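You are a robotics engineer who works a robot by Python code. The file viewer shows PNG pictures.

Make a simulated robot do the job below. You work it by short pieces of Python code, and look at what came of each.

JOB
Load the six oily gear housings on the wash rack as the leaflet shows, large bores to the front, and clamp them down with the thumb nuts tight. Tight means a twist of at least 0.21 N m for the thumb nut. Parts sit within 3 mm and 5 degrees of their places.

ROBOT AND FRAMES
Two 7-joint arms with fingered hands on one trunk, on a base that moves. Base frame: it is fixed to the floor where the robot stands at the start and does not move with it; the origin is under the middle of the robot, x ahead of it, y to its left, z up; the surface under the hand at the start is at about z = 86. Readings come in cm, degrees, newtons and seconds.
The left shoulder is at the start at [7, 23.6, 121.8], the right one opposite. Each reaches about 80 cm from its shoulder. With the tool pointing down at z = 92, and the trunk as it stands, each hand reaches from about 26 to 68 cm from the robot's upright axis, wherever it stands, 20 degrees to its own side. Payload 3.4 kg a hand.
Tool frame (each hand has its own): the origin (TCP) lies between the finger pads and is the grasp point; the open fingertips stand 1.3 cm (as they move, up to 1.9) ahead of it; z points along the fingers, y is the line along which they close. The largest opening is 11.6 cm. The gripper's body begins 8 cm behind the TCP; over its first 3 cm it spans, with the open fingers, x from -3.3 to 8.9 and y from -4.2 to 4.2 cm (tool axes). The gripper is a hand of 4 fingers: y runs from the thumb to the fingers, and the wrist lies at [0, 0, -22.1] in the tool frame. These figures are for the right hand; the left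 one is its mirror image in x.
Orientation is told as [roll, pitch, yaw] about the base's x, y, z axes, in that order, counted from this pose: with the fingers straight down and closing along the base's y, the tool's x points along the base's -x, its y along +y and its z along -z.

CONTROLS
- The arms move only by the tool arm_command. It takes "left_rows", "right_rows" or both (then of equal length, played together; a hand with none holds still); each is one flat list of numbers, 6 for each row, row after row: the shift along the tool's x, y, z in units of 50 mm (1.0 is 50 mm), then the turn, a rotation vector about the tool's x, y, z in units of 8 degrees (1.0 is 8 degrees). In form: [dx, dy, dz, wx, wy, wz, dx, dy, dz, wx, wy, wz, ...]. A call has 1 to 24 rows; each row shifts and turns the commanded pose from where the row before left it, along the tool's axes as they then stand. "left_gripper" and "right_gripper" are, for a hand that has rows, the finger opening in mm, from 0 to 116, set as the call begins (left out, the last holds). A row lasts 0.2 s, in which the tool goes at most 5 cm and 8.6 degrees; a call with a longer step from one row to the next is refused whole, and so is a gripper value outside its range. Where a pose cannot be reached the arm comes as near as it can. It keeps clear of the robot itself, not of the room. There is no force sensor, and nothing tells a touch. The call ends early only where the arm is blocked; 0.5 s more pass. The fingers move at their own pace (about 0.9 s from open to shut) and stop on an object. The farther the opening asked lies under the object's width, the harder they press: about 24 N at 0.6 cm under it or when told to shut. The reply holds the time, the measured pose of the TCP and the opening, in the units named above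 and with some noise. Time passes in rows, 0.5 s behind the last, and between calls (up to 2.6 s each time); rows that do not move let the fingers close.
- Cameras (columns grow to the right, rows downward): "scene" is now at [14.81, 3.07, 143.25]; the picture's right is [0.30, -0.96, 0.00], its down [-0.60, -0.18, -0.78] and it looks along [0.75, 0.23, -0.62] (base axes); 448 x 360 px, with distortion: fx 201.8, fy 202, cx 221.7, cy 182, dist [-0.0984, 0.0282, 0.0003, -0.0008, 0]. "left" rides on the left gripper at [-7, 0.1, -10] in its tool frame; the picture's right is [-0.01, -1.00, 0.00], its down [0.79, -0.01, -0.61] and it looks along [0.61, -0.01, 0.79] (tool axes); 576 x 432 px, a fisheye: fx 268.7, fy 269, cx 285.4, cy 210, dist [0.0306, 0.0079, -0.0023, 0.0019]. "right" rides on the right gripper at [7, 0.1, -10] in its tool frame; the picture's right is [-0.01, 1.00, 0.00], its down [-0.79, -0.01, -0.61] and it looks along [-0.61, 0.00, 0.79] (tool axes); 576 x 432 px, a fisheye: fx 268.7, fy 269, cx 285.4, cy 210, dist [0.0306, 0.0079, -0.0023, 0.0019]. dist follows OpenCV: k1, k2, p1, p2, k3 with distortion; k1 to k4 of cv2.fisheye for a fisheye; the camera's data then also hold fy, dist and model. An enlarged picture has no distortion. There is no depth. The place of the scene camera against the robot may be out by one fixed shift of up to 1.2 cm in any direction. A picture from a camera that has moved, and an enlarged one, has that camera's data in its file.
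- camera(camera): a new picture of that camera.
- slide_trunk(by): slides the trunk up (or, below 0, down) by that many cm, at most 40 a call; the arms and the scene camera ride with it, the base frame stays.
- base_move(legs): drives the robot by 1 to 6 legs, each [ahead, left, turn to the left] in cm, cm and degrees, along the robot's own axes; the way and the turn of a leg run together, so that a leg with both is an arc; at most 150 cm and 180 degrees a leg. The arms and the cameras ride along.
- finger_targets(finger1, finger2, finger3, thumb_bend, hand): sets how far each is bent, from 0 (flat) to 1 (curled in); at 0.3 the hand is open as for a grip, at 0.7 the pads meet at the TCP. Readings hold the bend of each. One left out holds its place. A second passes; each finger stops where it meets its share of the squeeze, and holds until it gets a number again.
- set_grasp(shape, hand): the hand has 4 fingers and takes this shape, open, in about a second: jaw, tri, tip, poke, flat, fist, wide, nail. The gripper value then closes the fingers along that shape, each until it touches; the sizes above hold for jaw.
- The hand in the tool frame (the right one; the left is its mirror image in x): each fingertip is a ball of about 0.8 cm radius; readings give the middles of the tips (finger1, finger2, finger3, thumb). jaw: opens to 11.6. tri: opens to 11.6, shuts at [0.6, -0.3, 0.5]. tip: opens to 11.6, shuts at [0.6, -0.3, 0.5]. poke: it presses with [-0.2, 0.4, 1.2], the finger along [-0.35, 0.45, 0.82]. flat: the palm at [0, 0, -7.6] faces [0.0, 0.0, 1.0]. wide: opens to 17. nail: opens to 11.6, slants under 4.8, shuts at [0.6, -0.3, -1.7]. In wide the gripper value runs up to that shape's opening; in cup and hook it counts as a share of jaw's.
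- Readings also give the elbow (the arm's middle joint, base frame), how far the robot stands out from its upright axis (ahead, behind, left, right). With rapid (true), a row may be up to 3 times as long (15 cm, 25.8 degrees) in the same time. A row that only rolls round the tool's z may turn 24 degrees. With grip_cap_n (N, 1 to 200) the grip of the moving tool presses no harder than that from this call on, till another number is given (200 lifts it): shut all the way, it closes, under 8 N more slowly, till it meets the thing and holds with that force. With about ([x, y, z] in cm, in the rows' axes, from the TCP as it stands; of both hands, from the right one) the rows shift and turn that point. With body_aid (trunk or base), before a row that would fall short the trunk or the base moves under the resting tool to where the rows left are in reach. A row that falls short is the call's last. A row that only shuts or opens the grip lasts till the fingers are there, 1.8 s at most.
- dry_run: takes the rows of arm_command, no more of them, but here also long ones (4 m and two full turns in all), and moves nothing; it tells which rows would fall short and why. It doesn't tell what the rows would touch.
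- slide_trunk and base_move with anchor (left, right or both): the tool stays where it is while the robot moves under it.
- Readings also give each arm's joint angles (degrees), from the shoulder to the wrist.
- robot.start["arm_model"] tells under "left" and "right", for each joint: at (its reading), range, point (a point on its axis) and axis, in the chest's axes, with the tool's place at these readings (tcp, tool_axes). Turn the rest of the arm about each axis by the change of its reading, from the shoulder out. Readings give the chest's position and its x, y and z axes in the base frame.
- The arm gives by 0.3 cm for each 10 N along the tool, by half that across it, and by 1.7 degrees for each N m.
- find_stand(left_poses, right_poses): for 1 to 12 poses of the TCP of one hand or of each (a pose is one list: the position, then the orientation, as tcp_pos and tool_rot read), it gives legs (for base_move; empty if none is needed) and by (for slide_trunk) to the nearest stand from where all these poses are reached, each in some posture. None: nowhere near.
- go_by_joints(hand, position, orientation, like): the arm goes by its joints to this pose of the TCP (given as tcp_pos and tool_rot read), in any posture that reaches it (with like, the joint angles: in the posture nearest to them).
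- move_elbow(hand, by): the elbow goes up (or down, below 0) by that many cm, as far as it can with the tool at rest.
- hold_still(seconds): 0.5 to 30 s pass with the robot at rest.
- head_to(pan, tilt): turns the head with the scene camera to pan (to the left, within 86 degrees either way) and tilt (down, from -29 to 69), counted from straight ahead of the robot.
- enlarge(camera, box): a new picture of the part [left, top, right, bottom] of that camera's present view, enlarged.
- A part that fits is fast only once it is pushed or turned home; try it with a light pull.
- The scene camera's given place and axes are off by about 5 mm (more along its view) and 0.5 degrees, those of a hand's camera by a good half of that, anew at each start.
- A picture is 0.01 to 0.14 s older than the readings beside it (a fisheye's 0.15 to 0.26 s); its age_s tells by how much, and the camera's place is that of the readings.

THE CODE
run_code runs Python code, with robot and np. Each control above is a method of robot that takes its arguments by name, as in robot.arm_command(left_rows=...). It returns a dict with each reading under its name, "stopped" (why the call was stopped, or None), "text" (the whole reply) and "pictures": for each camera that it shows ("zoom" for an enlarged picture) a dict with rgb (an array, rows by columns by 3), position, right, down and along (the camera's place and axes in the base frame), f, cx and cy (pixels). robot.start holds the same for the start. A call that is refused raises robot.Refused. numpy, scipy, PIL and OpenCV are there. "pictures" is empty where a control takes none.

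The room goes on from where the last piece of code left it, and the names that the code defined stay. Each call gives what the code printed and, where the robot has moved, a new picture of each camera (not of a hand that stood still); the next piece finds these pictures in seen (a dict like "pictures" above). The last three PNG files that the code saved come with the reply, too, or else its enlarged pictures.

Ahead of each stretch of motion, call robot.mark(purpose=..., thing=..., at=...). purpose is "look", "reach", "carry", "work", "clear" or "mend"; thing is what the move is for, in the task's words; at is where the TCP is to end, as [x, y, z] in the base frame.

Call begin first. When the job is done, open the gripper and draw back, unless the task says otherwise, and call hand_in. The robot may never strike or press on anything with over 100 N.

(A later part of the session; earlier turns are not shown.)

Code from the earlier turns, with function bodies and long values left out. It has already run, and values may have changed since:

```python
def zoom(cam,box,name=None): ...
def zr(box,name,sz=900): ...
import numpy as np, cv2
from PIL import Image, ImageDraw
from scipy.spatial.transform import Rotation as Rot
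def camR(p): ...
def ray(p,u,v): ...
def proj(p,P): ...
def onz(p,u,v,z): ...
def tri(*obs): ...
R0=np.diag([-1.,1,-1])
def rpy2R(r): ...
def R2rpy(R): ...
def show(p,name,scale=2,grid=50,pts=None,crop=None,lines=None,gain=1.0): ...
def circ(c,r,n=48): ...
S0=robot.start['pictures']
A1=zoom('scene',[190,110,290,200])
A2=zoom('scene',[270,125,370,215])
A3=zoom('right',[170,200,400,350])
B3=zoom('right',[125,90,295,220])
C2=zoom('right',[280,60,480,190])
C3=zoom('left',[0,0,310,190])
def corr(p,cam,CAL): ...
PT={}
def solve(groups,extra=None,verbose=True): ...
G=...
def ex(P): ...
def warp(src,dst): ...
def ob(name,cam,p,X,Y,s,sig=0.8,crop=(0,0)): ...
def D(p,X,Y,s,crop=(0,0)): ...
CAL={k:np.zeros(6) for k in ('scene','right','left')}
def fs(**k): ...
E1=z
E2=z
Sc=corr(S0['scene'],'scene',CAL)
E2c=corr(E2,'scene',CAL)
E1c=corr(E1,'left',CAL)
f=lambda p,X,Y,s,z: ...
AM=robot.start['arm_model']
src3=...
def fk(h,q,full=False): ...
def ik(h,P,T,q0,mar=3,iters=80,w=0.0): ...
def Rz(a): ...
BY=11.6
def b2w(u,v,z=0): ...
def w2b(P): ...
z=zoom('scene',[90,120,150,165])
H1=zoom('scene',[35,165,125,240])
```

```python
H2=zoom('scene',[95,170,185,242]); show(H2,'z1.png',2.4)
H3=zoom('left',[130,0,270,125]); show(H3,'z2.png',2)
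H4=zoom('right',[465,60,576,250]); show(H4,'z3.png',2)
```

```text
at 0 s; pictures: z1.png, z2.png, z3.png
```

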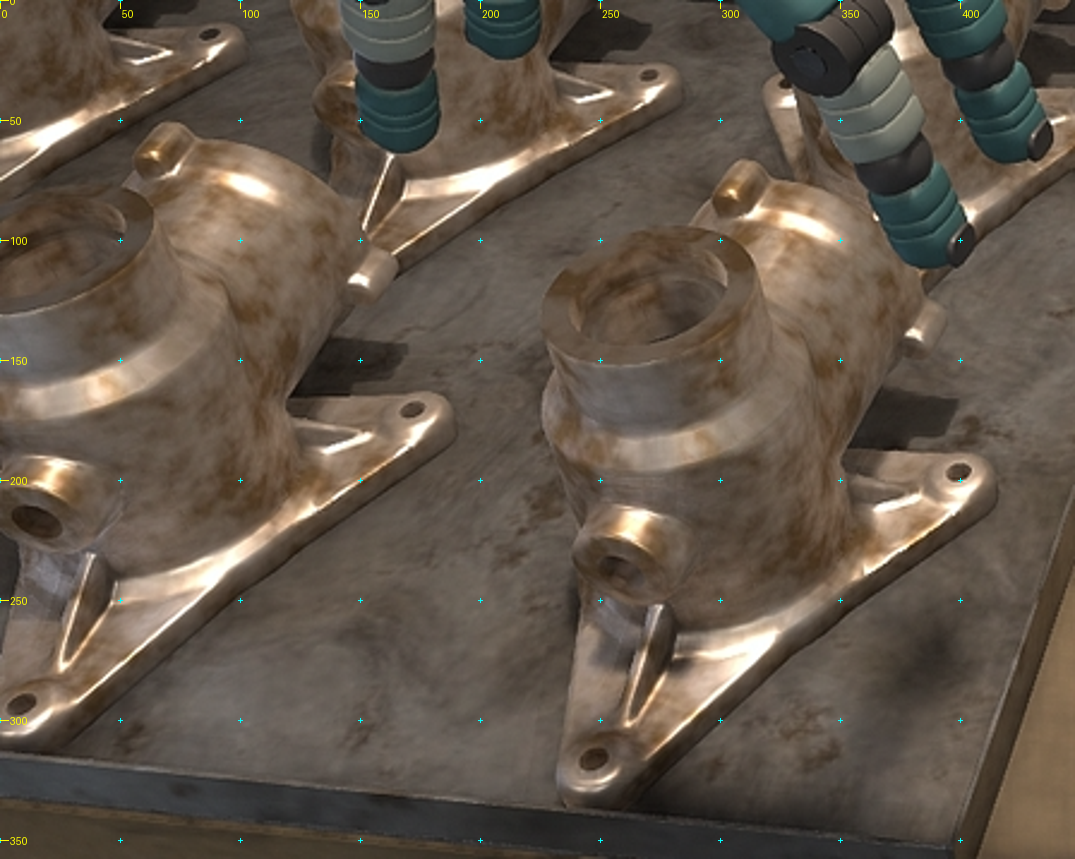

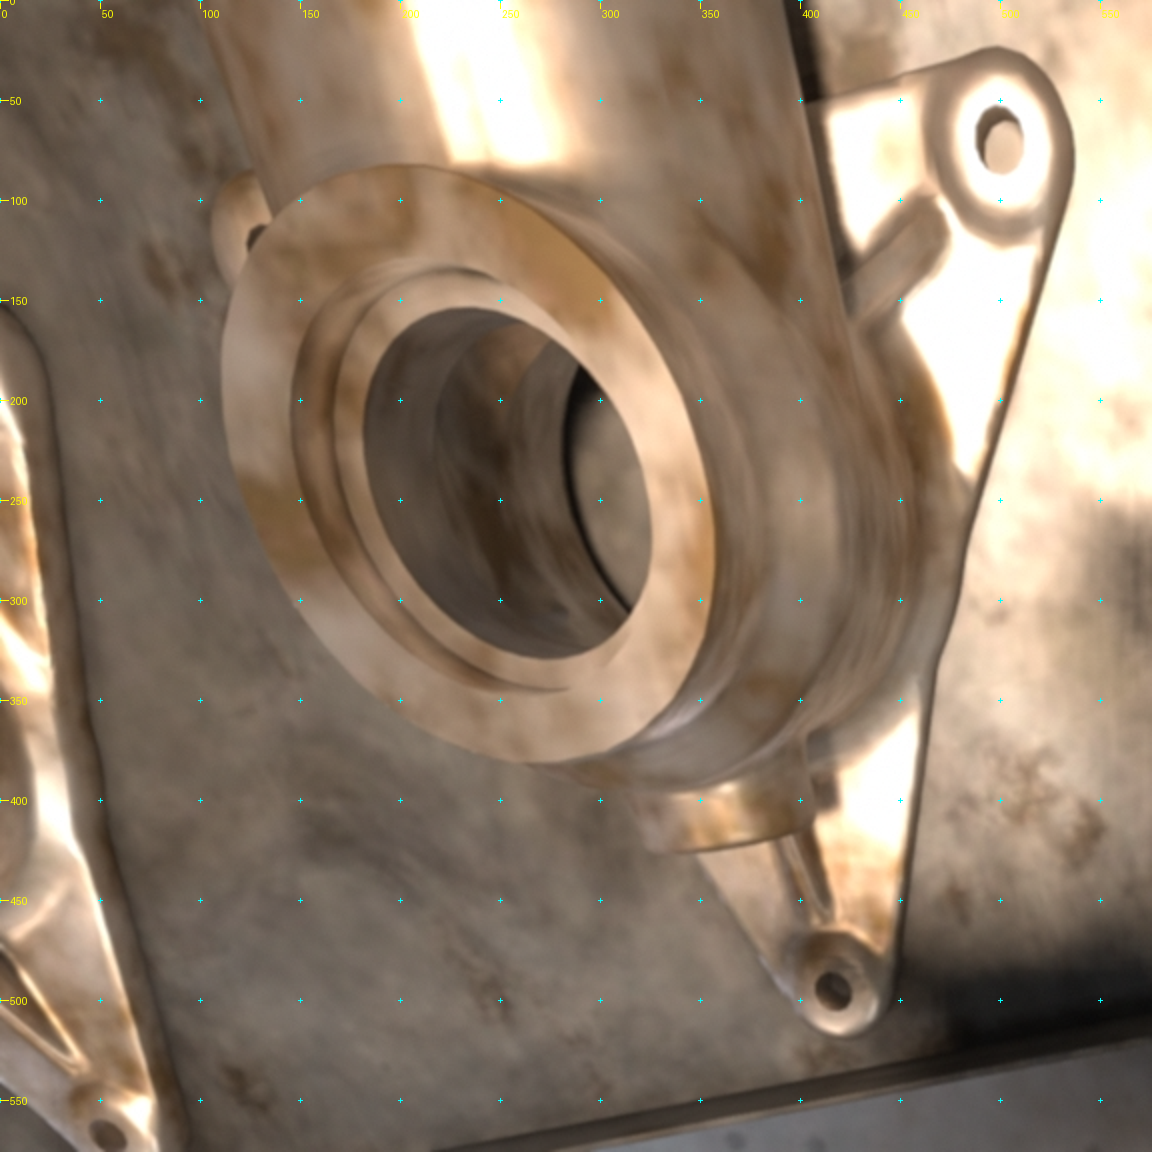

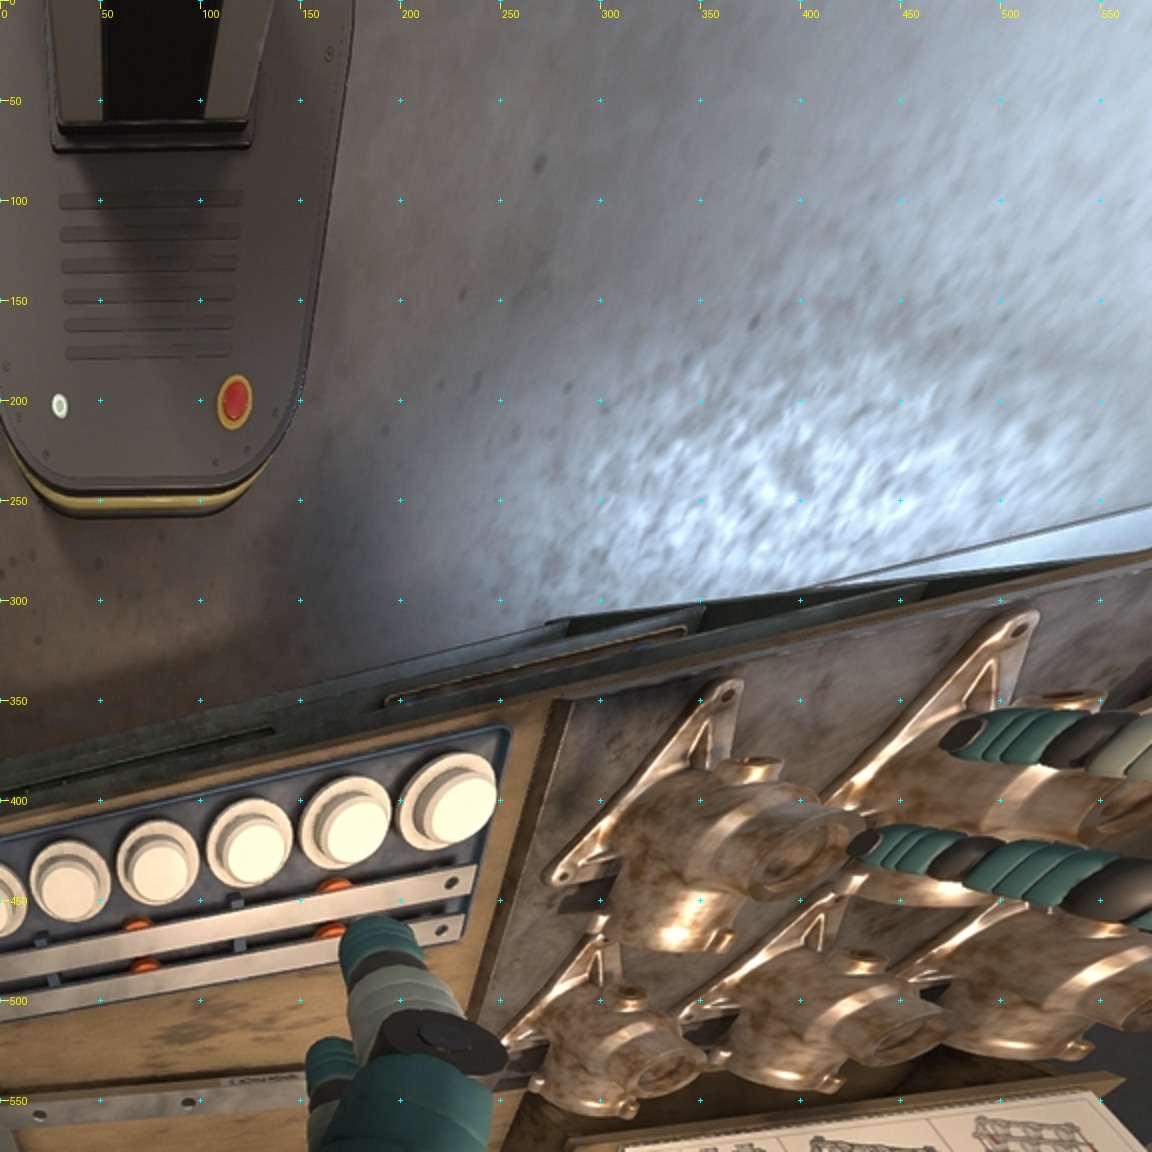

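```python
ob('At','scene',H2,595,759,2.4); ob('At','left',H3,833,990,2,1.5); ob('At','right',H4,729,692,2)
ob('Ar','scene',H2,958,472,2.4); ob('Ar','left',H3,1000,138,2,1.5); ob('Ar','right',C2,1099,668,2)
ob('Ac','scene',H2,652,296,2.4,1.5); ob('Ac','left',H3,468,463,2,3)
ob('Bt','scene',H1,743,719,2.4); ob('Bt','left',C3,709,921,2); ob('Bt','right',H4,1018,631,2)
ob('Br','scene',H2,411,410,2.4); ob('Br','left',C3,652,654,2)
ob('Cr','scene',H1,365,608,2.4); ob('Cr','left',C3,481,921,2)
solve(G,ex,verbose=False); print(CAL)
for n in ['At','Ar','Ac','Bt','Br','Cr','c1','hFM','tBL']: print(n,PT[n],w2b(PT[n]))
K=lambda p,c: corr(p,c,CAL)
print('btn',tri(D(K(H4,'right'),236,402,2),D(K(E1,'left'),341,254,1.6)),tri(D(K(H4,'right'),60,405,2),D(K(E1,'left'),525,257,1.6)))
print('bumper front',tri(D(K(H4,'right'),140,502,2),D(K(E1,'left'),430,176,1.6)))
zt=PT['Ac'][2]; zf=PT['At'][2]
h3=K(H3,'left')
for X,Y in [(222,380),(410,164),(714,550),(540,762),(292,410),(450,267),(651,530),(540,691)]:
    q=onz(h3,X/2,Y/2,zt); print(np.linalg.norm(q-PT['Ac']).round(2),end=' ')
print()
for z in (8,12,16,20): print(z,onz(K(H4,'right'),70,258,z),onz(K(E1,'left'),420/1.6,152/1.6,z),onz(K(E1,'left'),253/1.6,330/1.6,z))
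h1=K(H1,'scene')
for n,X,Y,z in [('Cc',246,241,zt),('Ct',192,437,zf),('Bc',762,295,zt),('Dt',610,274,zf),('Dr',919,92,zf)]:
    PT[n]=onz(h1,X/2.4,Y/2.4,z); print(n,PT[n],w2b(PT[n]))
```

```text
{'scene': array([-0.09,  0.24, -0.29, -0.25, -0.52, -0.22]), 'right': array([ 0.09, -0.04, -0.24, -0.12, -0.14,  0.04]), 'left': array([ 0.09, -0.18, -0.03,  0.19, -0.2 , -0.25])}
At [45.37 40.95 87.14] [52.68 30.99 87.14]
Ar [59.   36.18 87.1 ] [65.07 23.58 87.1 ]
Ac [54.46 42.27 97.36] [61.85 30.46 97.36]
Bt [41.92 58.88 86.9 ] [52.9  49.25 86.9 ]
Br [55.97 55.7  86.94] [66.03 43.31 86.94]
Cr [41.68 74.84 86.93] [55.87 64.93 86.93]
c1 [52.31 21.9  91.03] [55.65 10.93 91.03]
hFM [86.05  3.58 89.01] [ 85.01 -13.8   89.01]
tBL [102.73  33.73 104.54] [107.42  12.38 104.54]
btn (array([13.8 , 12.3 , 23.75]), [0.067, 0.067]) (array([ 13.63, -12.38,  23.41]), [0.128, 0.128])
bumper front (array([21.23, -0.51, 13.86]), [0.213, 0.213])
3.03 2.83 3.19 3.43 2.19 1.94 2.36 2.56 
8 [22.03 -0.32  8.  ] [22.56 -0.14  8.  ] [-5.95 21.92  8.  ]
12 [22.72 -0.48 12.  ] [23.66  0.99 12.  ] [-3.85 22.28 12.  ]
16 [23.41 -0.63 16.  ] [24.77  2.12 16.  ] [-1.75 22.64 16.  ]
20 [24.09 -0.79 20.  ] [25.87  3.25 20.  ] [ 0.36 23.   20.  ]
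Cc [47.48 80.04 97.36] [62.61 68.86 97.36]
Ct [45.81 88.22 87.14] [62.61 77.21 87.14]
Bc [50.56 61.25 97.36] [61.84 49.83 97.36]
Dt [57.77 81.1  87.14] [72.89 67.82 87.14]
Dr [71.83 78.23 87.14] [86.09 62.19 87.14]
at 0 s; pictures: none, as the robot has not moved
```

```python
F1=zoom('right',[0,0,200,250]); show(F1,'z1.png',1.8,gain=1.5)
show(S0['left'],'z2.png',2,gain=1.5)
show(S0['right'],'z3.png',2,gain=1.5)
```

```text
at 0 s; pictures: z1.png, z2.png, z3.png
```

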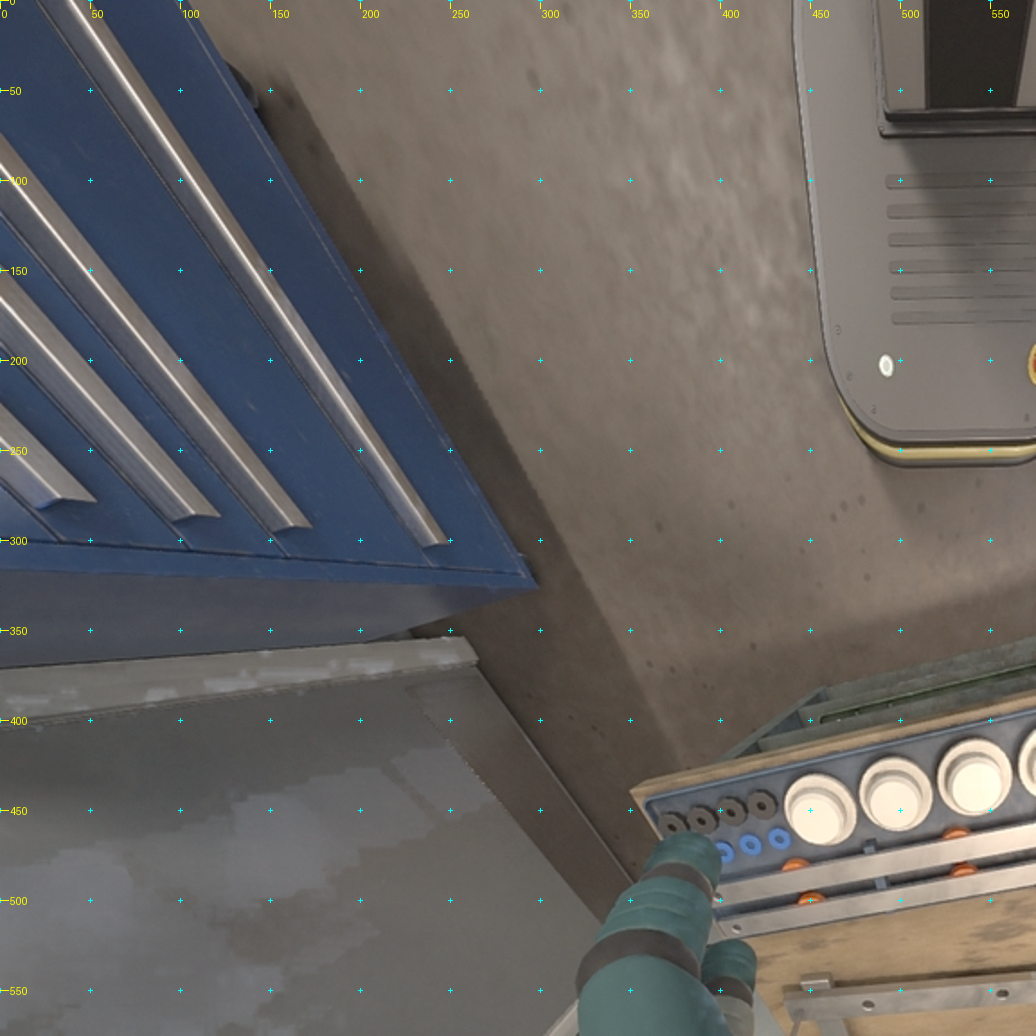

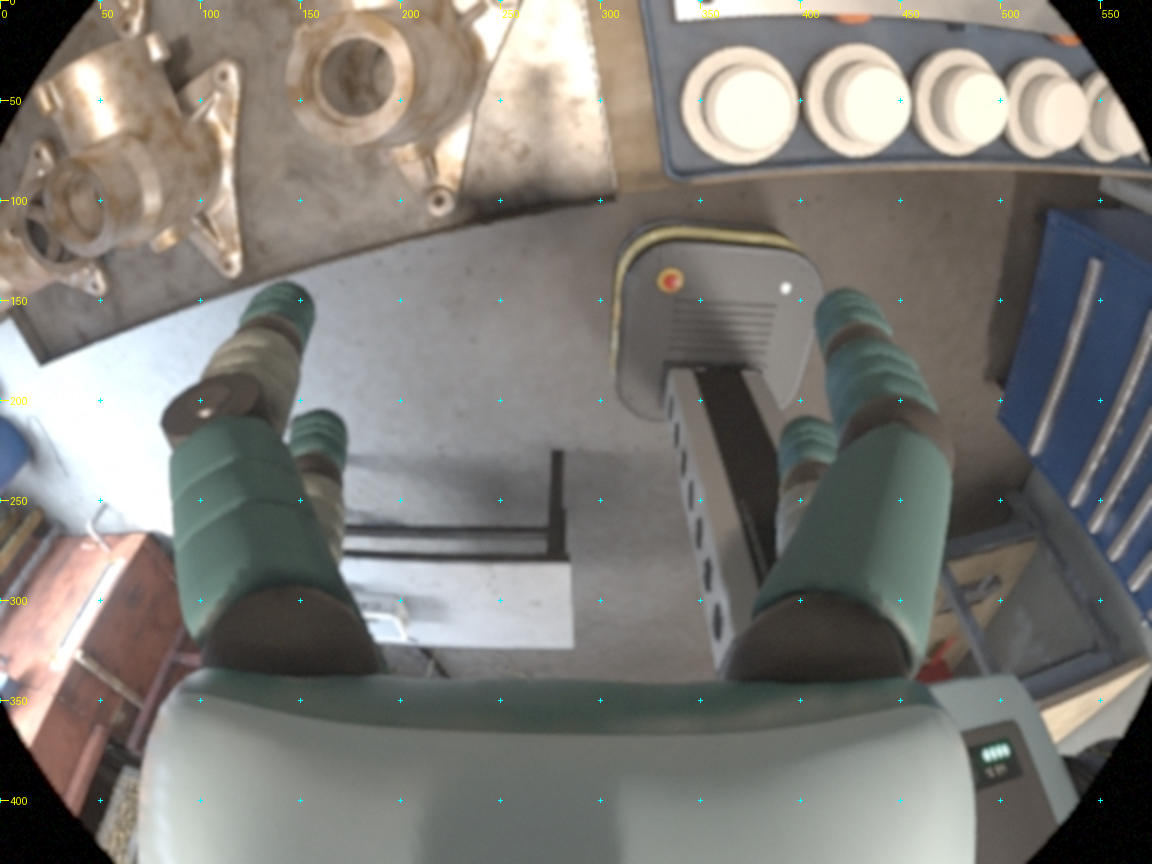

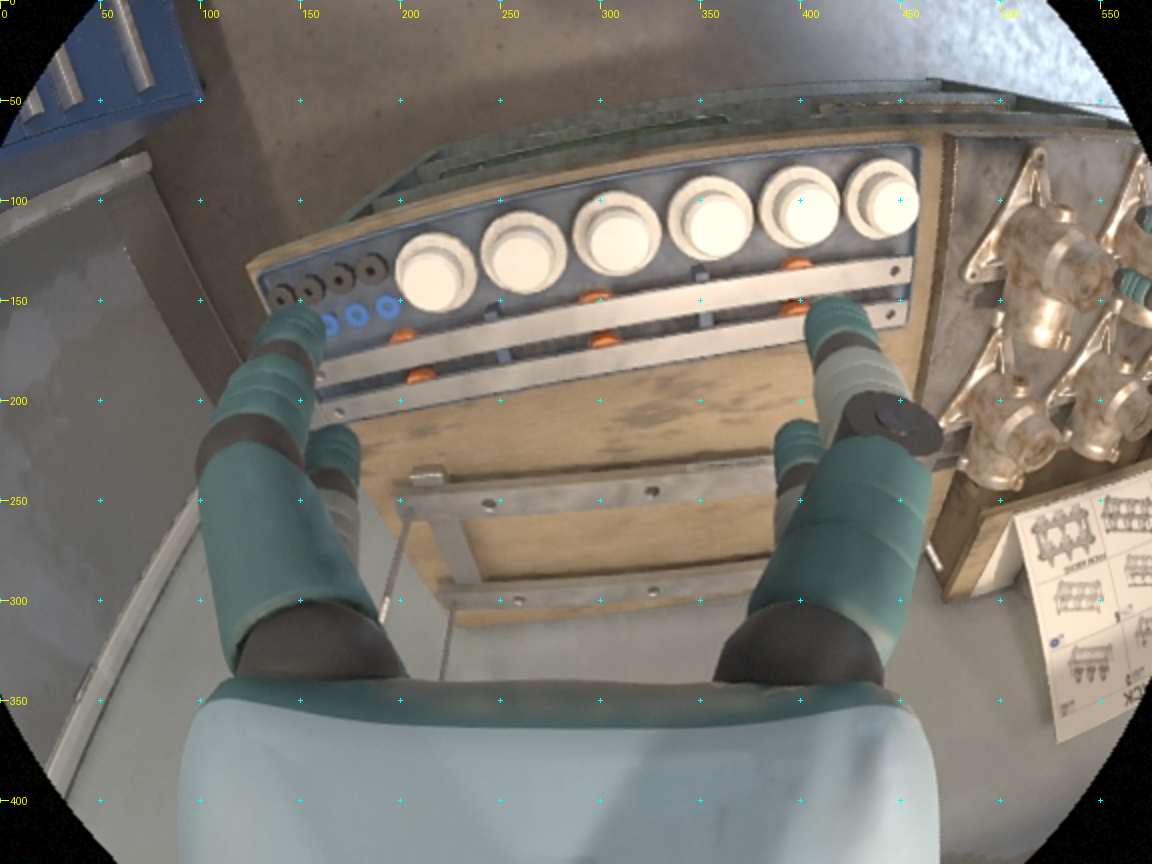

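```python
Sc=K(S0['scene'],'scene'); Lc=K(S0['left'],'left'); Rc=K(S0['right'],'right'); F1c=K(F1,'right')
P,e=tri(D(F1c,537,586,1.8),D(Lc,1049,211,2)); print('chest corner',P,w2b(P),e)
P2,e=tri(D(F1c,435,545,1.8),D(Lc,1095,260,2)); print('chest handle',P2,w2b(P2),e)
for X,Y in [(1000,415)]: q=onz(Lc,X/2,Y/2,P[2]); print('chest far corner',q,w2b(q))
print('door foot',w2b(onz(F1c,478/1.8,662/1.8,0)))
print('table foot',w2b(onz(Lc,557/2,452/2,0)),'table corner',[w2b(onz(Lc,570/2,562/2,z)) for z in (72,80,90)])
print('red',w2b(onz(Lc,60/2,535/2,0)),w2b(onz(Lc,170/2,545/2,0)))
Z=zoom('right',[505,235,576,370]); Zc=K(Z,'right'); show(Z,'z1.png',2)
Z2=zoom('scene',[130,0,340,60]); show(Z2,'z2.png',2.4,gain=1.3)
Z3=zoom('right',[330,225,576,432]); show(Z3,'z3.png',2)
```

```text
chest corner [ 39.16 -90.86  11.29] [ 20.09 -96.87  11.29] [0.349, 0.349]
chest handle [ 33.94 -91.31  30.85] [ 14.88 -96.27  30.85] [0.51, 0.51]
chest far corner [ -26.56 -105.23   11.29] [-47.18 -97.74  11.29]
door foot [  28.3  -131.18    0.  ]
table foot [-43.11  45.13   0.  ] table corner [array([-4.65, 33.33, 72.  ]), array([ 5.55, 31.31, 80.  ]), array([18.3 , 28.78, 90.  ])]
red [-56.7  319.68   0.  ] [-67.98 230.62   0.  ]
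at 0 s; pictures: z1.png, z2.png, z3.png
```

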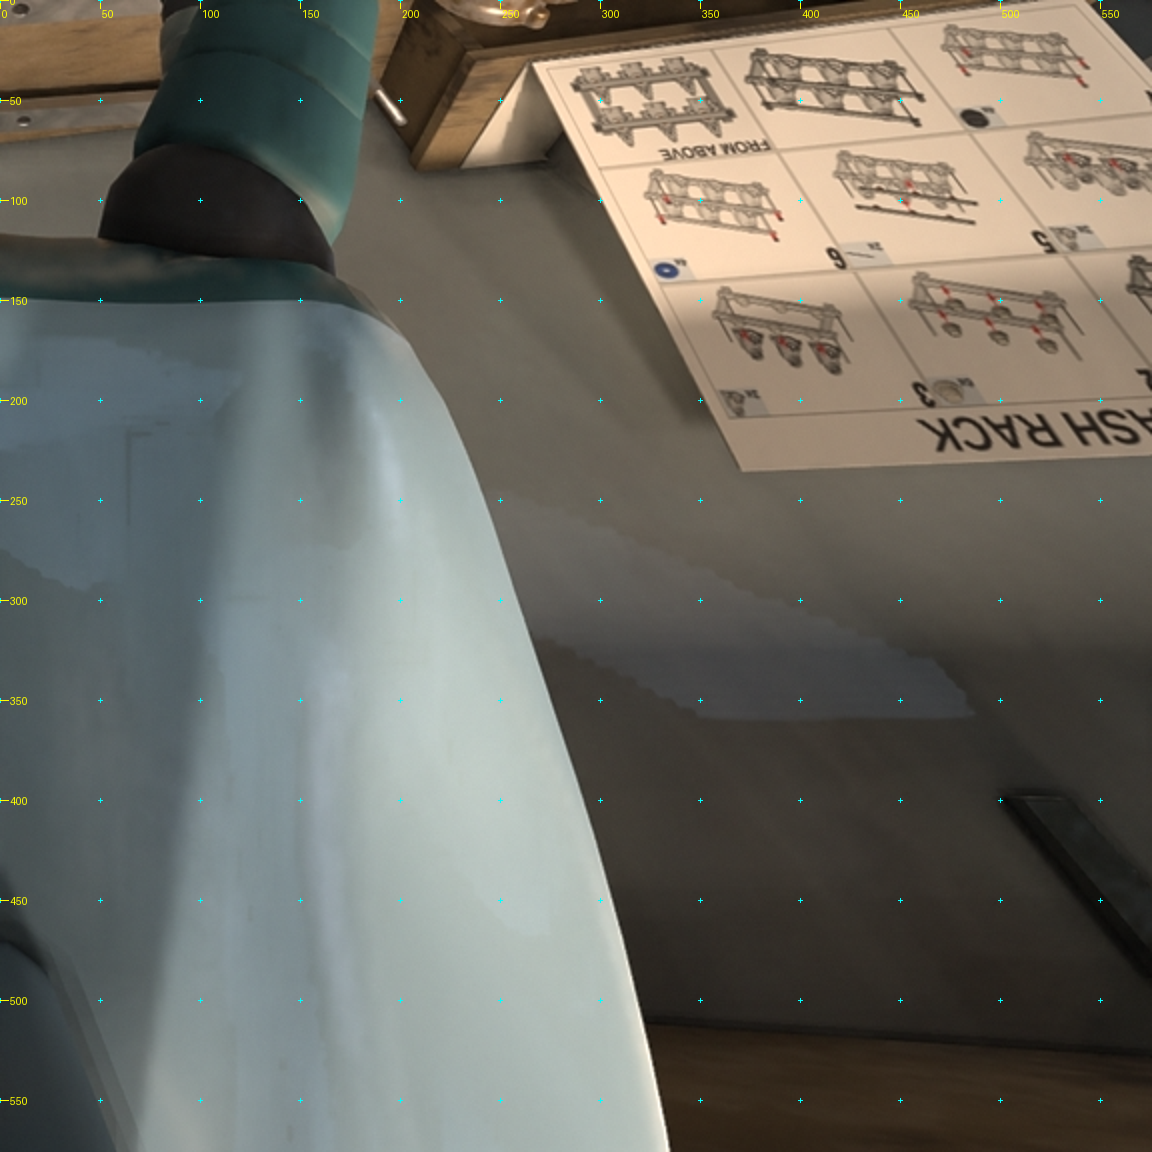

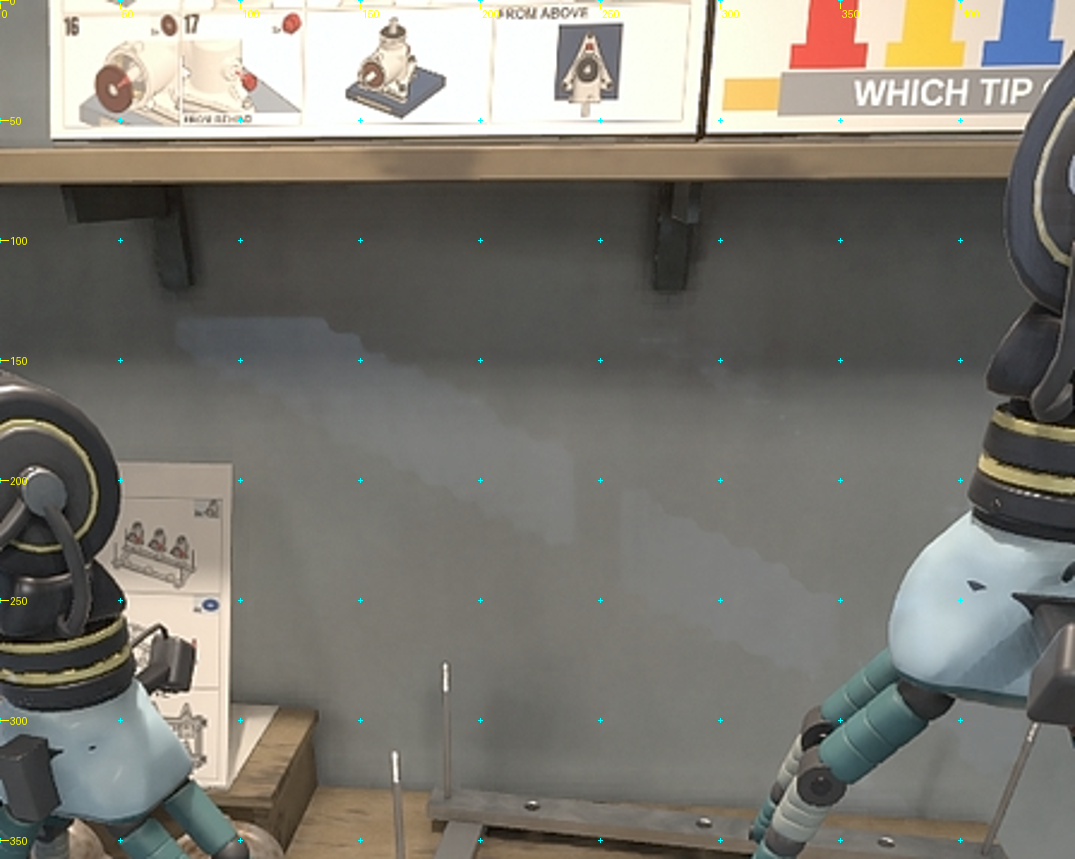

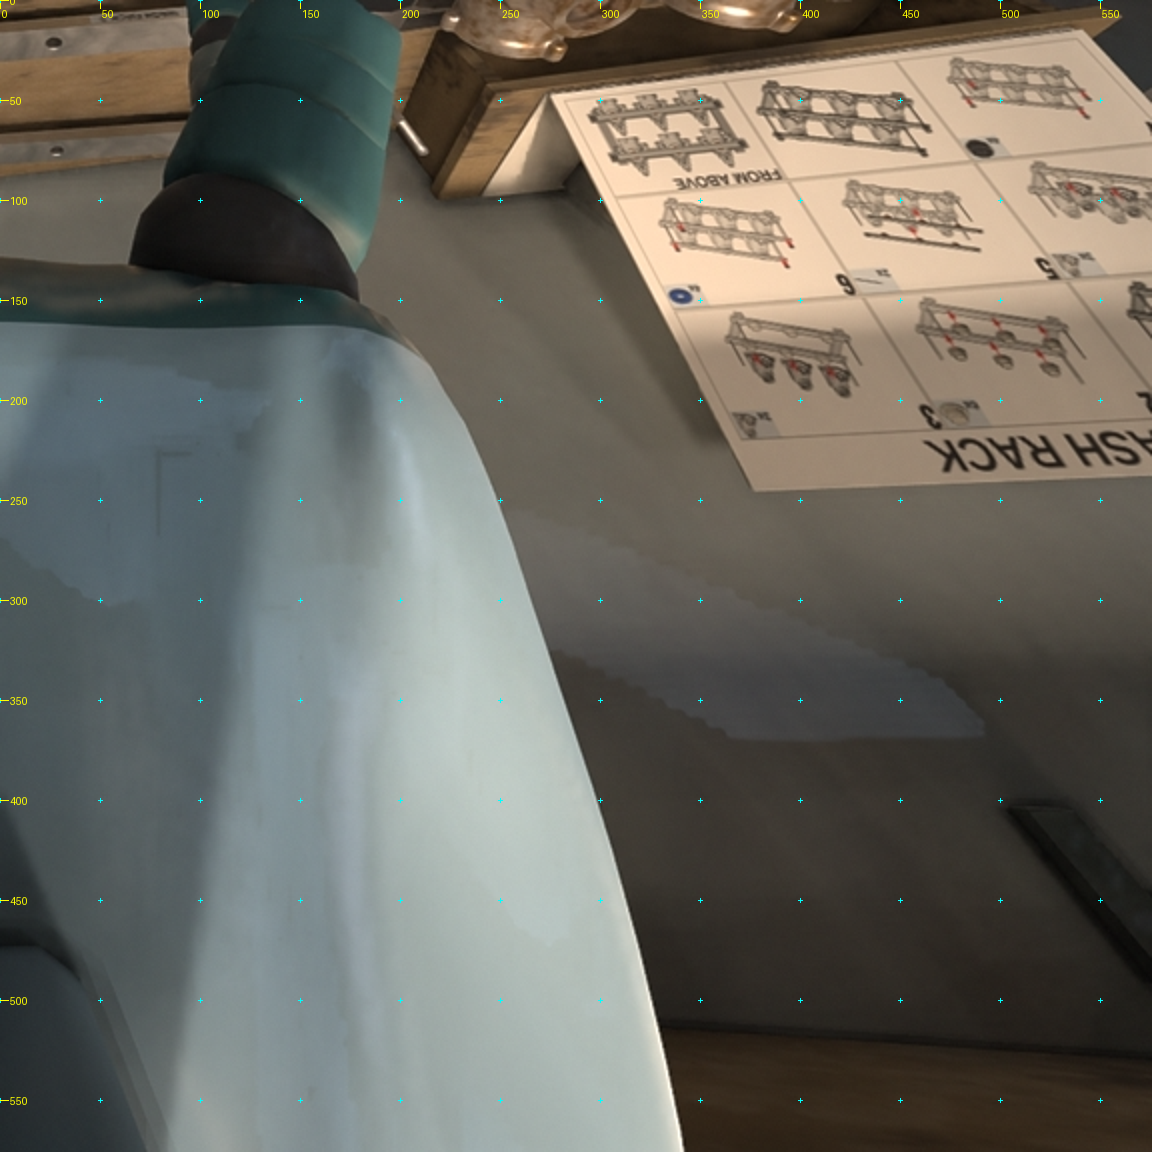

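```python
src4='''
from scipy.spatial.transform import Slerp
ST={}
def upd(r):
    ST.update({k:v for k,v in r.items() if k not in('pictures','text')}); ST['text']=r.get('text')
    if r.get('stopped'): print('STOPPED:',r['stopped'])
    return r
def pose(h='right'): return np.array(ST[h+'_tcp_pos'],float),rpy2R(ST[h+'_tool_rot'])
def Rb(yaw,tilt=0,az=0):
    # hand down, yaw in the bench frame; fingers leaned by tilt toward bench azimuth az
    ax=Rz(BY+az)@np.array([0,-1.,0])
    return Rot.from_rotvec(ax*np.radians(tilt)).as_matrix()@Rz(BY+yaw)@R0
def plan(P0,T0,wps,v=4.0,w=7.5,rad=4.0,ramp=2.0,vend=None):
    # wps: list of (P,T) or (P,T,v); corners rounded; returns poses, one per row
    Ps=[np.array(P0,float)]+[np.array(a[0],float) for a in wps]; Ts=[T0]
    for a in wps: Ts.append(a[1] if a[1] is not None else Ts[-1])
    vs=[a[2] if len(a)>2 else v for a in wps]
    n=len(Ps)-1; m=200; t=np.linspace(0,n,n*m+1)
    P=np.stack([np.interp(t,np.arange(n+1),np.array(Ps)[:,k]) for k in range(3)],1)
    for i in range(1,n):
        l0=np.linalg.norm(Ps[i]-Ps[i-1]); l1=np.linalg.norm(Ps[i+1]-Ps[i])
        if min(l0,l1)<1e-3: continue
        r=min(rad,l0*.5,l1*.5); a=i*m-int(m*r/l0); b=i*m+int(m*r/l1)
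        if a>=i*m or b<=i*m: continue
        s=np.r_[np.linspace(0,.5,i*m-a,endpoint=False),np.linspace(.5,1,b-i*m+1)][:,None]
        P[a:b+1]=(1-s)**2*P[a]+2*s*(1-s)*Ps[i]+s**2*P[b]
    sl=Slerp(np.arange(n+1),Rot.from_matrix(np.array(Ts))); Q=sl(t)
    dl=np.linalg.norm(np.diff(P,axis=0),axis=1); da=np.degrees((Q[:-1].inv()*Q[1:]).magnitude())
    vv=np.repeat(vs,m); c=np.r_[0,np.cumsum(np.maximum(np.maximum(dl/vv,da/w),1e-7))]; L=c[-1]
    N=max(1,int(np.ceil(L+min(ramp,L*1.0)-1e-6))); tt=np.linspace(0,N,N*50+1); rp=max(1e-3,min(ramp,N/2))
    vel=np.minimum(1,np.minimum(tt,N-tt)/rp+1e-9); cum=np.r_[0,np.cumsum((vel[1:]+vel[:-1])/2)]; cum*=L/cum[-1]
    ts=np.clip(np.interp(cum[50::50],c,t),0,n)
    return [(np.array([np.interp(x,t,P[:,k]) for k in range(3)]),sl([x]).as_matrix()[0]) for x in ts]
def torows(P,T,ps):
    rows=[]
    for p,t in ps:
        rows+=list(T.T@(p-P)/5)+list(Rot.from_matrix(T.T@t).as_rotvec(degrees=True)/8); P,T=p,t
    return [float(x) for x in rows]
def brief(h='right'):
    P,T=pose(h); print('t=%.1f'%ST['time'],h,'tcp',P,'bench',w2b(P),'rot',np.array(ST[h+'_tool_rot'])-[0,0,BY],'gap',ST[h+'_finger_gap'],'q',np.round(ST[h+'_joint angles']).astype(int),'elbow',w2b(ST[h+'_elbow']).round(0),'chest z',ST['chest position'][2])
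CMD={}
def go(wps,h='right',grip=None,cap=None,frm=None,hold=0,quiet=False,**k):
    P,T=frm if frm is not None else pose(h)
    ps=plan(P,T,wps,**k); ps+=[ps[-1]]*hold; rows=torows(P,T,ps)
    nc=int(np.ceil(len(ps)/24)); per=int(np.ceil(len(ps)/nc))*6
    for i in range(0,len(rows),per):
        a={h+'_rows':rows[i:i+per]}
        if grip is not None and i==0: a[h+'_gripper']=grip
        if cap is not None and i==0: a['grip_cap_n']=cap
        r=upd(robot.arm_command(**a))
        if r.get('stopped'): break
    CMD[h]=ps[-1]
    if not quiet: print(len(ps),'rows; err',pose(h)[0]-ps[-1][0]); brief(h)
    return r
def dry(wps,h='right',**k):
    P,T=pose(h); ps=plan(P,T,wps,**k); n=len(ps)
    if n>24: ps=[ps[int(round(i))] for i in np.linspace(0,n-1,24)]
    r=robot.dry_run(**{h+'_rows':torows(P,T,ps)}); print(n,'rows:',r['text']); return r
def grip(mm,h='right',cap=None,n=1):
    a={h+'_rows':[0.]*6*n,h+'_gripper':mm}
    if cap is not None: a['grip_cap_n']=cap
    r=upd(robot.arm_command(**a)); print('gap',ST[h+'_finger_gap'],'bend',ST[h+'_bend'],'tips',ST[h+'_fingertips']); return r
def chest():
    return np.array(ST['chest position'],float),np.array(ST['chest axes'],float).T
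def basepose():
    c,A=chest(); p=w2b(c); return p[0],p[1],np.degrees(np.arctan2(A[1,0],A[0,0]))-BY
def mark(purpose,thing,at): robot.mark(purpose=purpose,thing=thing,at=[round(float(x),1) for x in at])
'''
open('geo.py','a').write(src4); exec(src4); upd(robot.start)
print(basepose())
print('bracket',[w2b(x) if i==0 else x for i,x in enumerate(tri(D(K(Z2,'scene'),176,290,2.4),D(Zc,1035,797,2)))])
print('box corner',[w2b(x) if i==0 else x for i,x in enumerate(tri(D(K(Z2,'scene'),318,711,2.4),D(Zc,415,167,2)))])
print('leaflet corner',[w2b(x) if i==0 else x for i,x in enumerate(tri(D(K(Z2,'scene'),227,791,2.4),D(Zc,532,62,2)))])
h4=K(H4,'right'); print('FL leg',w2b(onz(h4,548/2,622/2,0)),'low shelf',[w2b(onz(h4,0,765/2,z)) for z in (0,15)], 'base side',onz(h4,353/2,0,23.5),onz(K(F1,'right'),795/1.8,10/1.8,23.5))
print('FR leg',w2b(onz(K(B3,'right'),718/2,80/2,0)))
# equivalent poses seen from a stand (u,v,phi)
def equiv(st,Pb,T):
    A=Rz(BY+st[2]); return A.T@(b2w(*Pb)-b2w(st[0],st[1],0)),A.T@T
st=(25.5,-53,85)
seq=[((55.5,-28.6,100),Rb(90)),((55.5,-28.6,90),Rb(90)),((55.5,-28.6,97),Rb(90)),((102.7,-34,97),Rb(0)),((102.7,-34,90),Rb(0))]
for i in range(1,6):
    r=dry([equiv(st,*s) for s in seq[:i]])
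print(r.keys())
```

```text
(np.float64(0.3807979988161989), np.float64(0.06475248333136094), np.float64(-11.6))
bracket [array([114.78,  37.14, 135.68]), [0.208, 0.208]]
box corner [array([113.74,  28.03,  95.62]), [0.104, 0.104]]
leaflet corner [array([94.92, 32.88, 95.93]), [0.186, 0.186]]
FL leg [53.   75.48  0.  ] low shelf [array([ 53.61, -44.32,   0.  ]), array([ 52.22, -40.83,  15.  ])] base side [-13.03  20.96  23.5 ] [-12.96 -21.28  23.5 ]
FR leg [ 52.28 -45.27   0.  ]
12 rows: right hand would fall short: row 10, 11, 12 (row 10: joint 4 at its end (1 is at the shoulder); short by 1.8 cm and 0.0 degrees; the last pose is in reach with the trunk moved by -15.0 cm; with body_aid the robot looks for a place from which the rows are in reach)
right fingertips at the last pose, as now bent (base frame): [[24.3, -21.4, 99.4], [28.0, -21.1, 99.4], [29.2, -34.2, 99.4], [25.4, -34.5, 99.4]]
15 rows: right hand would fall short: row 11, 12 (row 11: joint 4 at its end (1 is at the shoulder); short by 3.9 cm and 1.0 degrees; the last pose is in reach with the trunk moved by 5.0 cm; with body_aid the robot looks for a place from which the rows are in reach)
right fingertips at the last pose, as now bent (base frame): [[24.3, -21.4, 89.4], [28.1, -21.0, 89.4], [29.2, -34.2, 89.4], [25.4, -34.5, 89.4]]
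15 rows: right hand would fall short: row 10, 11, 12 (row 10: joint 4 at its end (1 is at the shoulder); short by 2.7 cm and 0.0 degrees; the last pose is in reach with the trunk moved by 10.0 cm; with body_aid the robot looks for a place from which the rows are in reach)
right fingertips at the last pose, as now bent (base frame): [[24.2, -21.4, 96.4], [28.0, -21.1, 96.4], [29.2, -34.2, 96.4], [25.4, -34.5, 96.4]]
27 rows: right hand would fall short: row 9, 10, 11, 12, 13, 14 (row 9: joint 4 at its end (1 is at the shoulder); short by 2.5 cm and 0.0 degrees; another posture of the arm reaches the last pose; with body_aid the robot looks for a place from which the rows are in reach)
right fingertips at the last pose, as now bent (base frame): [[31.8, -72.8, 96.4], [32.1, -76.6, 96.4], [19.0, -77.7, 96.3], [18.6, -74.0, 96.3]]
29 rows: right hand would fall short: row 8, 9, 10, 11, 12, 13 (row 8: joint 4 at its end (1 is at the shoulder); short by 1.9 cm and 0.0 degrees; another posture of the arm reaches the last pose; with body_aid the robot looks for a place from which the rows are in reach)
right fingertips at the last pose, as now bent (base frame): [[31.8, -72.8, 89.3], [32.1, -76.6, 89.3], [19.0, -77.7, 89.3], [18.6, -73.9, 89.3]]
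dict_keys(['stopped', 'text', 'right hand would fall short', 'right fingertips at the last pose, as now bent (base frame)', 'pictures'])
at 0 s; pictures: scene
```

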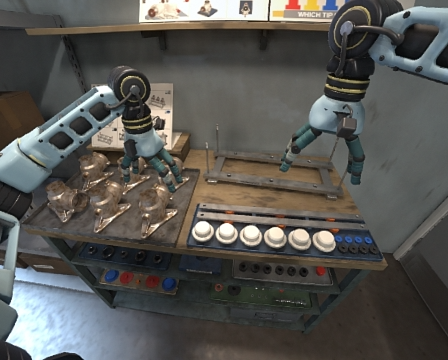

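```python
src5='''
def arcleg(u,v,phi):
    u0,v0,p0=basepose(); d=Rz(-p0)@np.array([u-u0,v-v0,0]); th=np.radians(phi-p0)
    if abs(th)<1e-4: return [float(d[0]),float(d[1]),0.]
    s=np.sin(th)/th; c=(1-np.cos(th))/th; n=s*s+c*c
    return [float((s*d[0]+c*d[1])/n),float((-c*d[0]+s*d[1])/n),float(phi-p0)]
def after_drive(u,v,phi,h='right'):
    u0,v0,p0=basepose(); P=w2b(pose(h)[0]); d=Rz(phi-p0)@np.array([P[0]-u0,P[1]-v0,P[2]]); return b2w(u+d[0],v+d[1],P[2])
def drive(u,v,phi,**k):
    leg=arcleg(u,v,phi); r=upd(robot.base_move(legs=[leg],**k)); print('leg',np.round(leg,1),'base',np.round(basepose(),2),'odo',ST['robot x, y, heading'],w2b([*ST['robot x, y, heading'][:2],0])); return r
'''
open('geo.py','a').write(src5); exec(src5)
mark('reach','seat',after_drive(25,-57,87))
r=drive(25,-57,87); print(r['text'])
```

```text
leg [-17.5 -68.3  98.6] base [ 24.05 -57.59  85.4 ] odo [35.44, -51.99, 97.1] [ 24.26 -58.05   0.  ]
time: 4.7
left_tcp_pos: [-2.28, -9.18, 112.36]
left_tool_rot: [-0.2, 0.3, 97.1]
left_finger_gap: 11.59
left_shape: jaw
left_bend: [0.3, 0.3, 0.3, 0.3]
left_fingertips: [[-1.86, 6.68, 0.42], [1.81, 6.59, 0.53], [1.82, -6.57, 0.46], [-1.83, -6.55, 0.5]]
left_joint angles: [87.2, 60.8, -63.7, 97.1, -88.3, 113.7, -53.5]
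left_elbow: [-13.24, -34.97, 122.34]
right_tcp_pos: [34.27, -1.28, 121.3]
right_tool_rot: [-0.2, 0.3, 96.9]
right_finger_gap: 11.61
right_shape: jaw
right_bend: [0.3, 0.3, 0.3, 0.3]
right_fingertips: [[1.88, 6.64, 0.47], [-1.88, 6.57, 0.53], [-1.85, -6.63, 0.47], [1.9, -6.63, 0.54]]
right_joint angles: [126.3, 12.8, -105.6, 66.0, -55.2, 98.8, 140.9]
right_elbow: [58.53, -19.26, 137.54]
trunk travel left (down, up): [-72.5, 21.5]
robot x, y, heading: [35.44, -51.99, 97.1]
stands out: [56.7, 26.3, 53.6, 34.1]
chest position: [35.14, -51.58, 121.73]
chest axes: [[-0.1218, 0.9926, -0.0036], [-0.9926, -0.1218, -0.0017], [-0.0021, 0.0033, 1.0]]
head pan, tilt: [17.2, 38.4]
cut short: leg 1
at 5 s; pictures: scene, right, left
```

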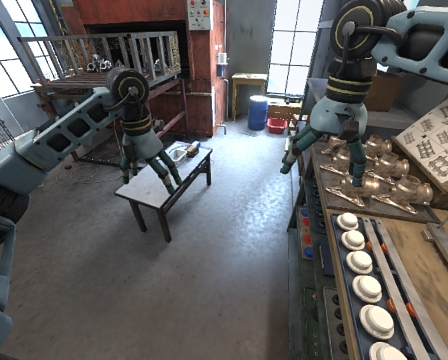

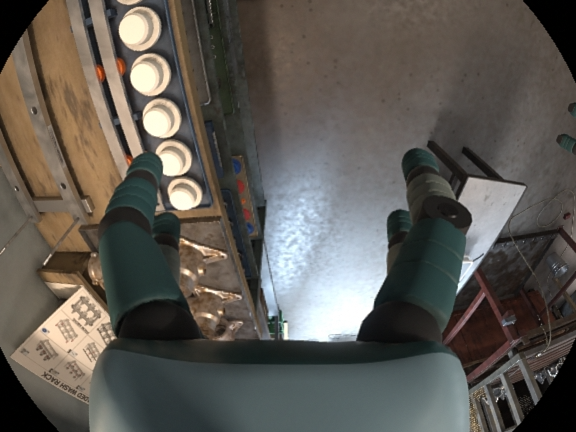

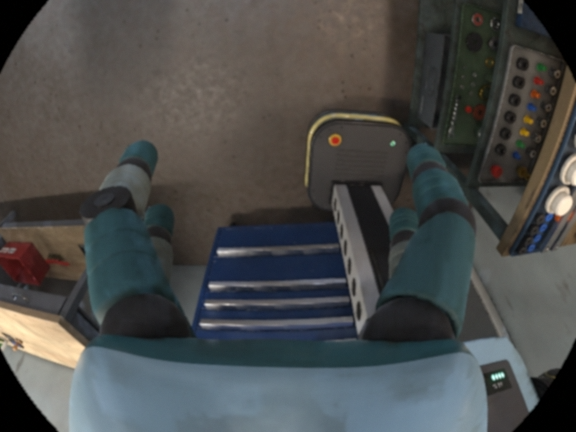

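```python
print({k:v for k,v in r.items() if k not in ('pictures','text')}.keys(), r.get('cut short'), r['stopped'])
S1=r['pictures']
E3=zoom('left',[360,80,470,190]); show(E3,'z1.png',2,gain=1.8)
E4=zoom('scene',[370,80,448,180]); show(E4,'z2.png',2.4)
E5=zoom('right',[0,270,120,400]); Image.fromarray(E5['rgb']).rotate(215,expand=True).resize((1100,1100),Image.LANCZOS).save('z3.png')
```

```text
dict_keys(['stopped', 'time', 'left_tcp_pos', 'left_tool_rot', 'left_finger_gap', 'left_shape', 'left_bend', 'left_fingertips', 'left_joint angles', 'left_elbow', 'right_tcp_pos', 'right_tool_rot', 'right_finger_gap', 'right_shape', 'right_bend', 'right_fingertips', 'right_joint angles', 'right_elbow', 'trunk travel left (down, up)', 'robot x, y, heading', 'stands out', 'chest position', 'chest axes', 'head pan, tilt', 'cut short']) leg 1 None
at 5 s; pictures: z1.png, z2.png, z3.png
```

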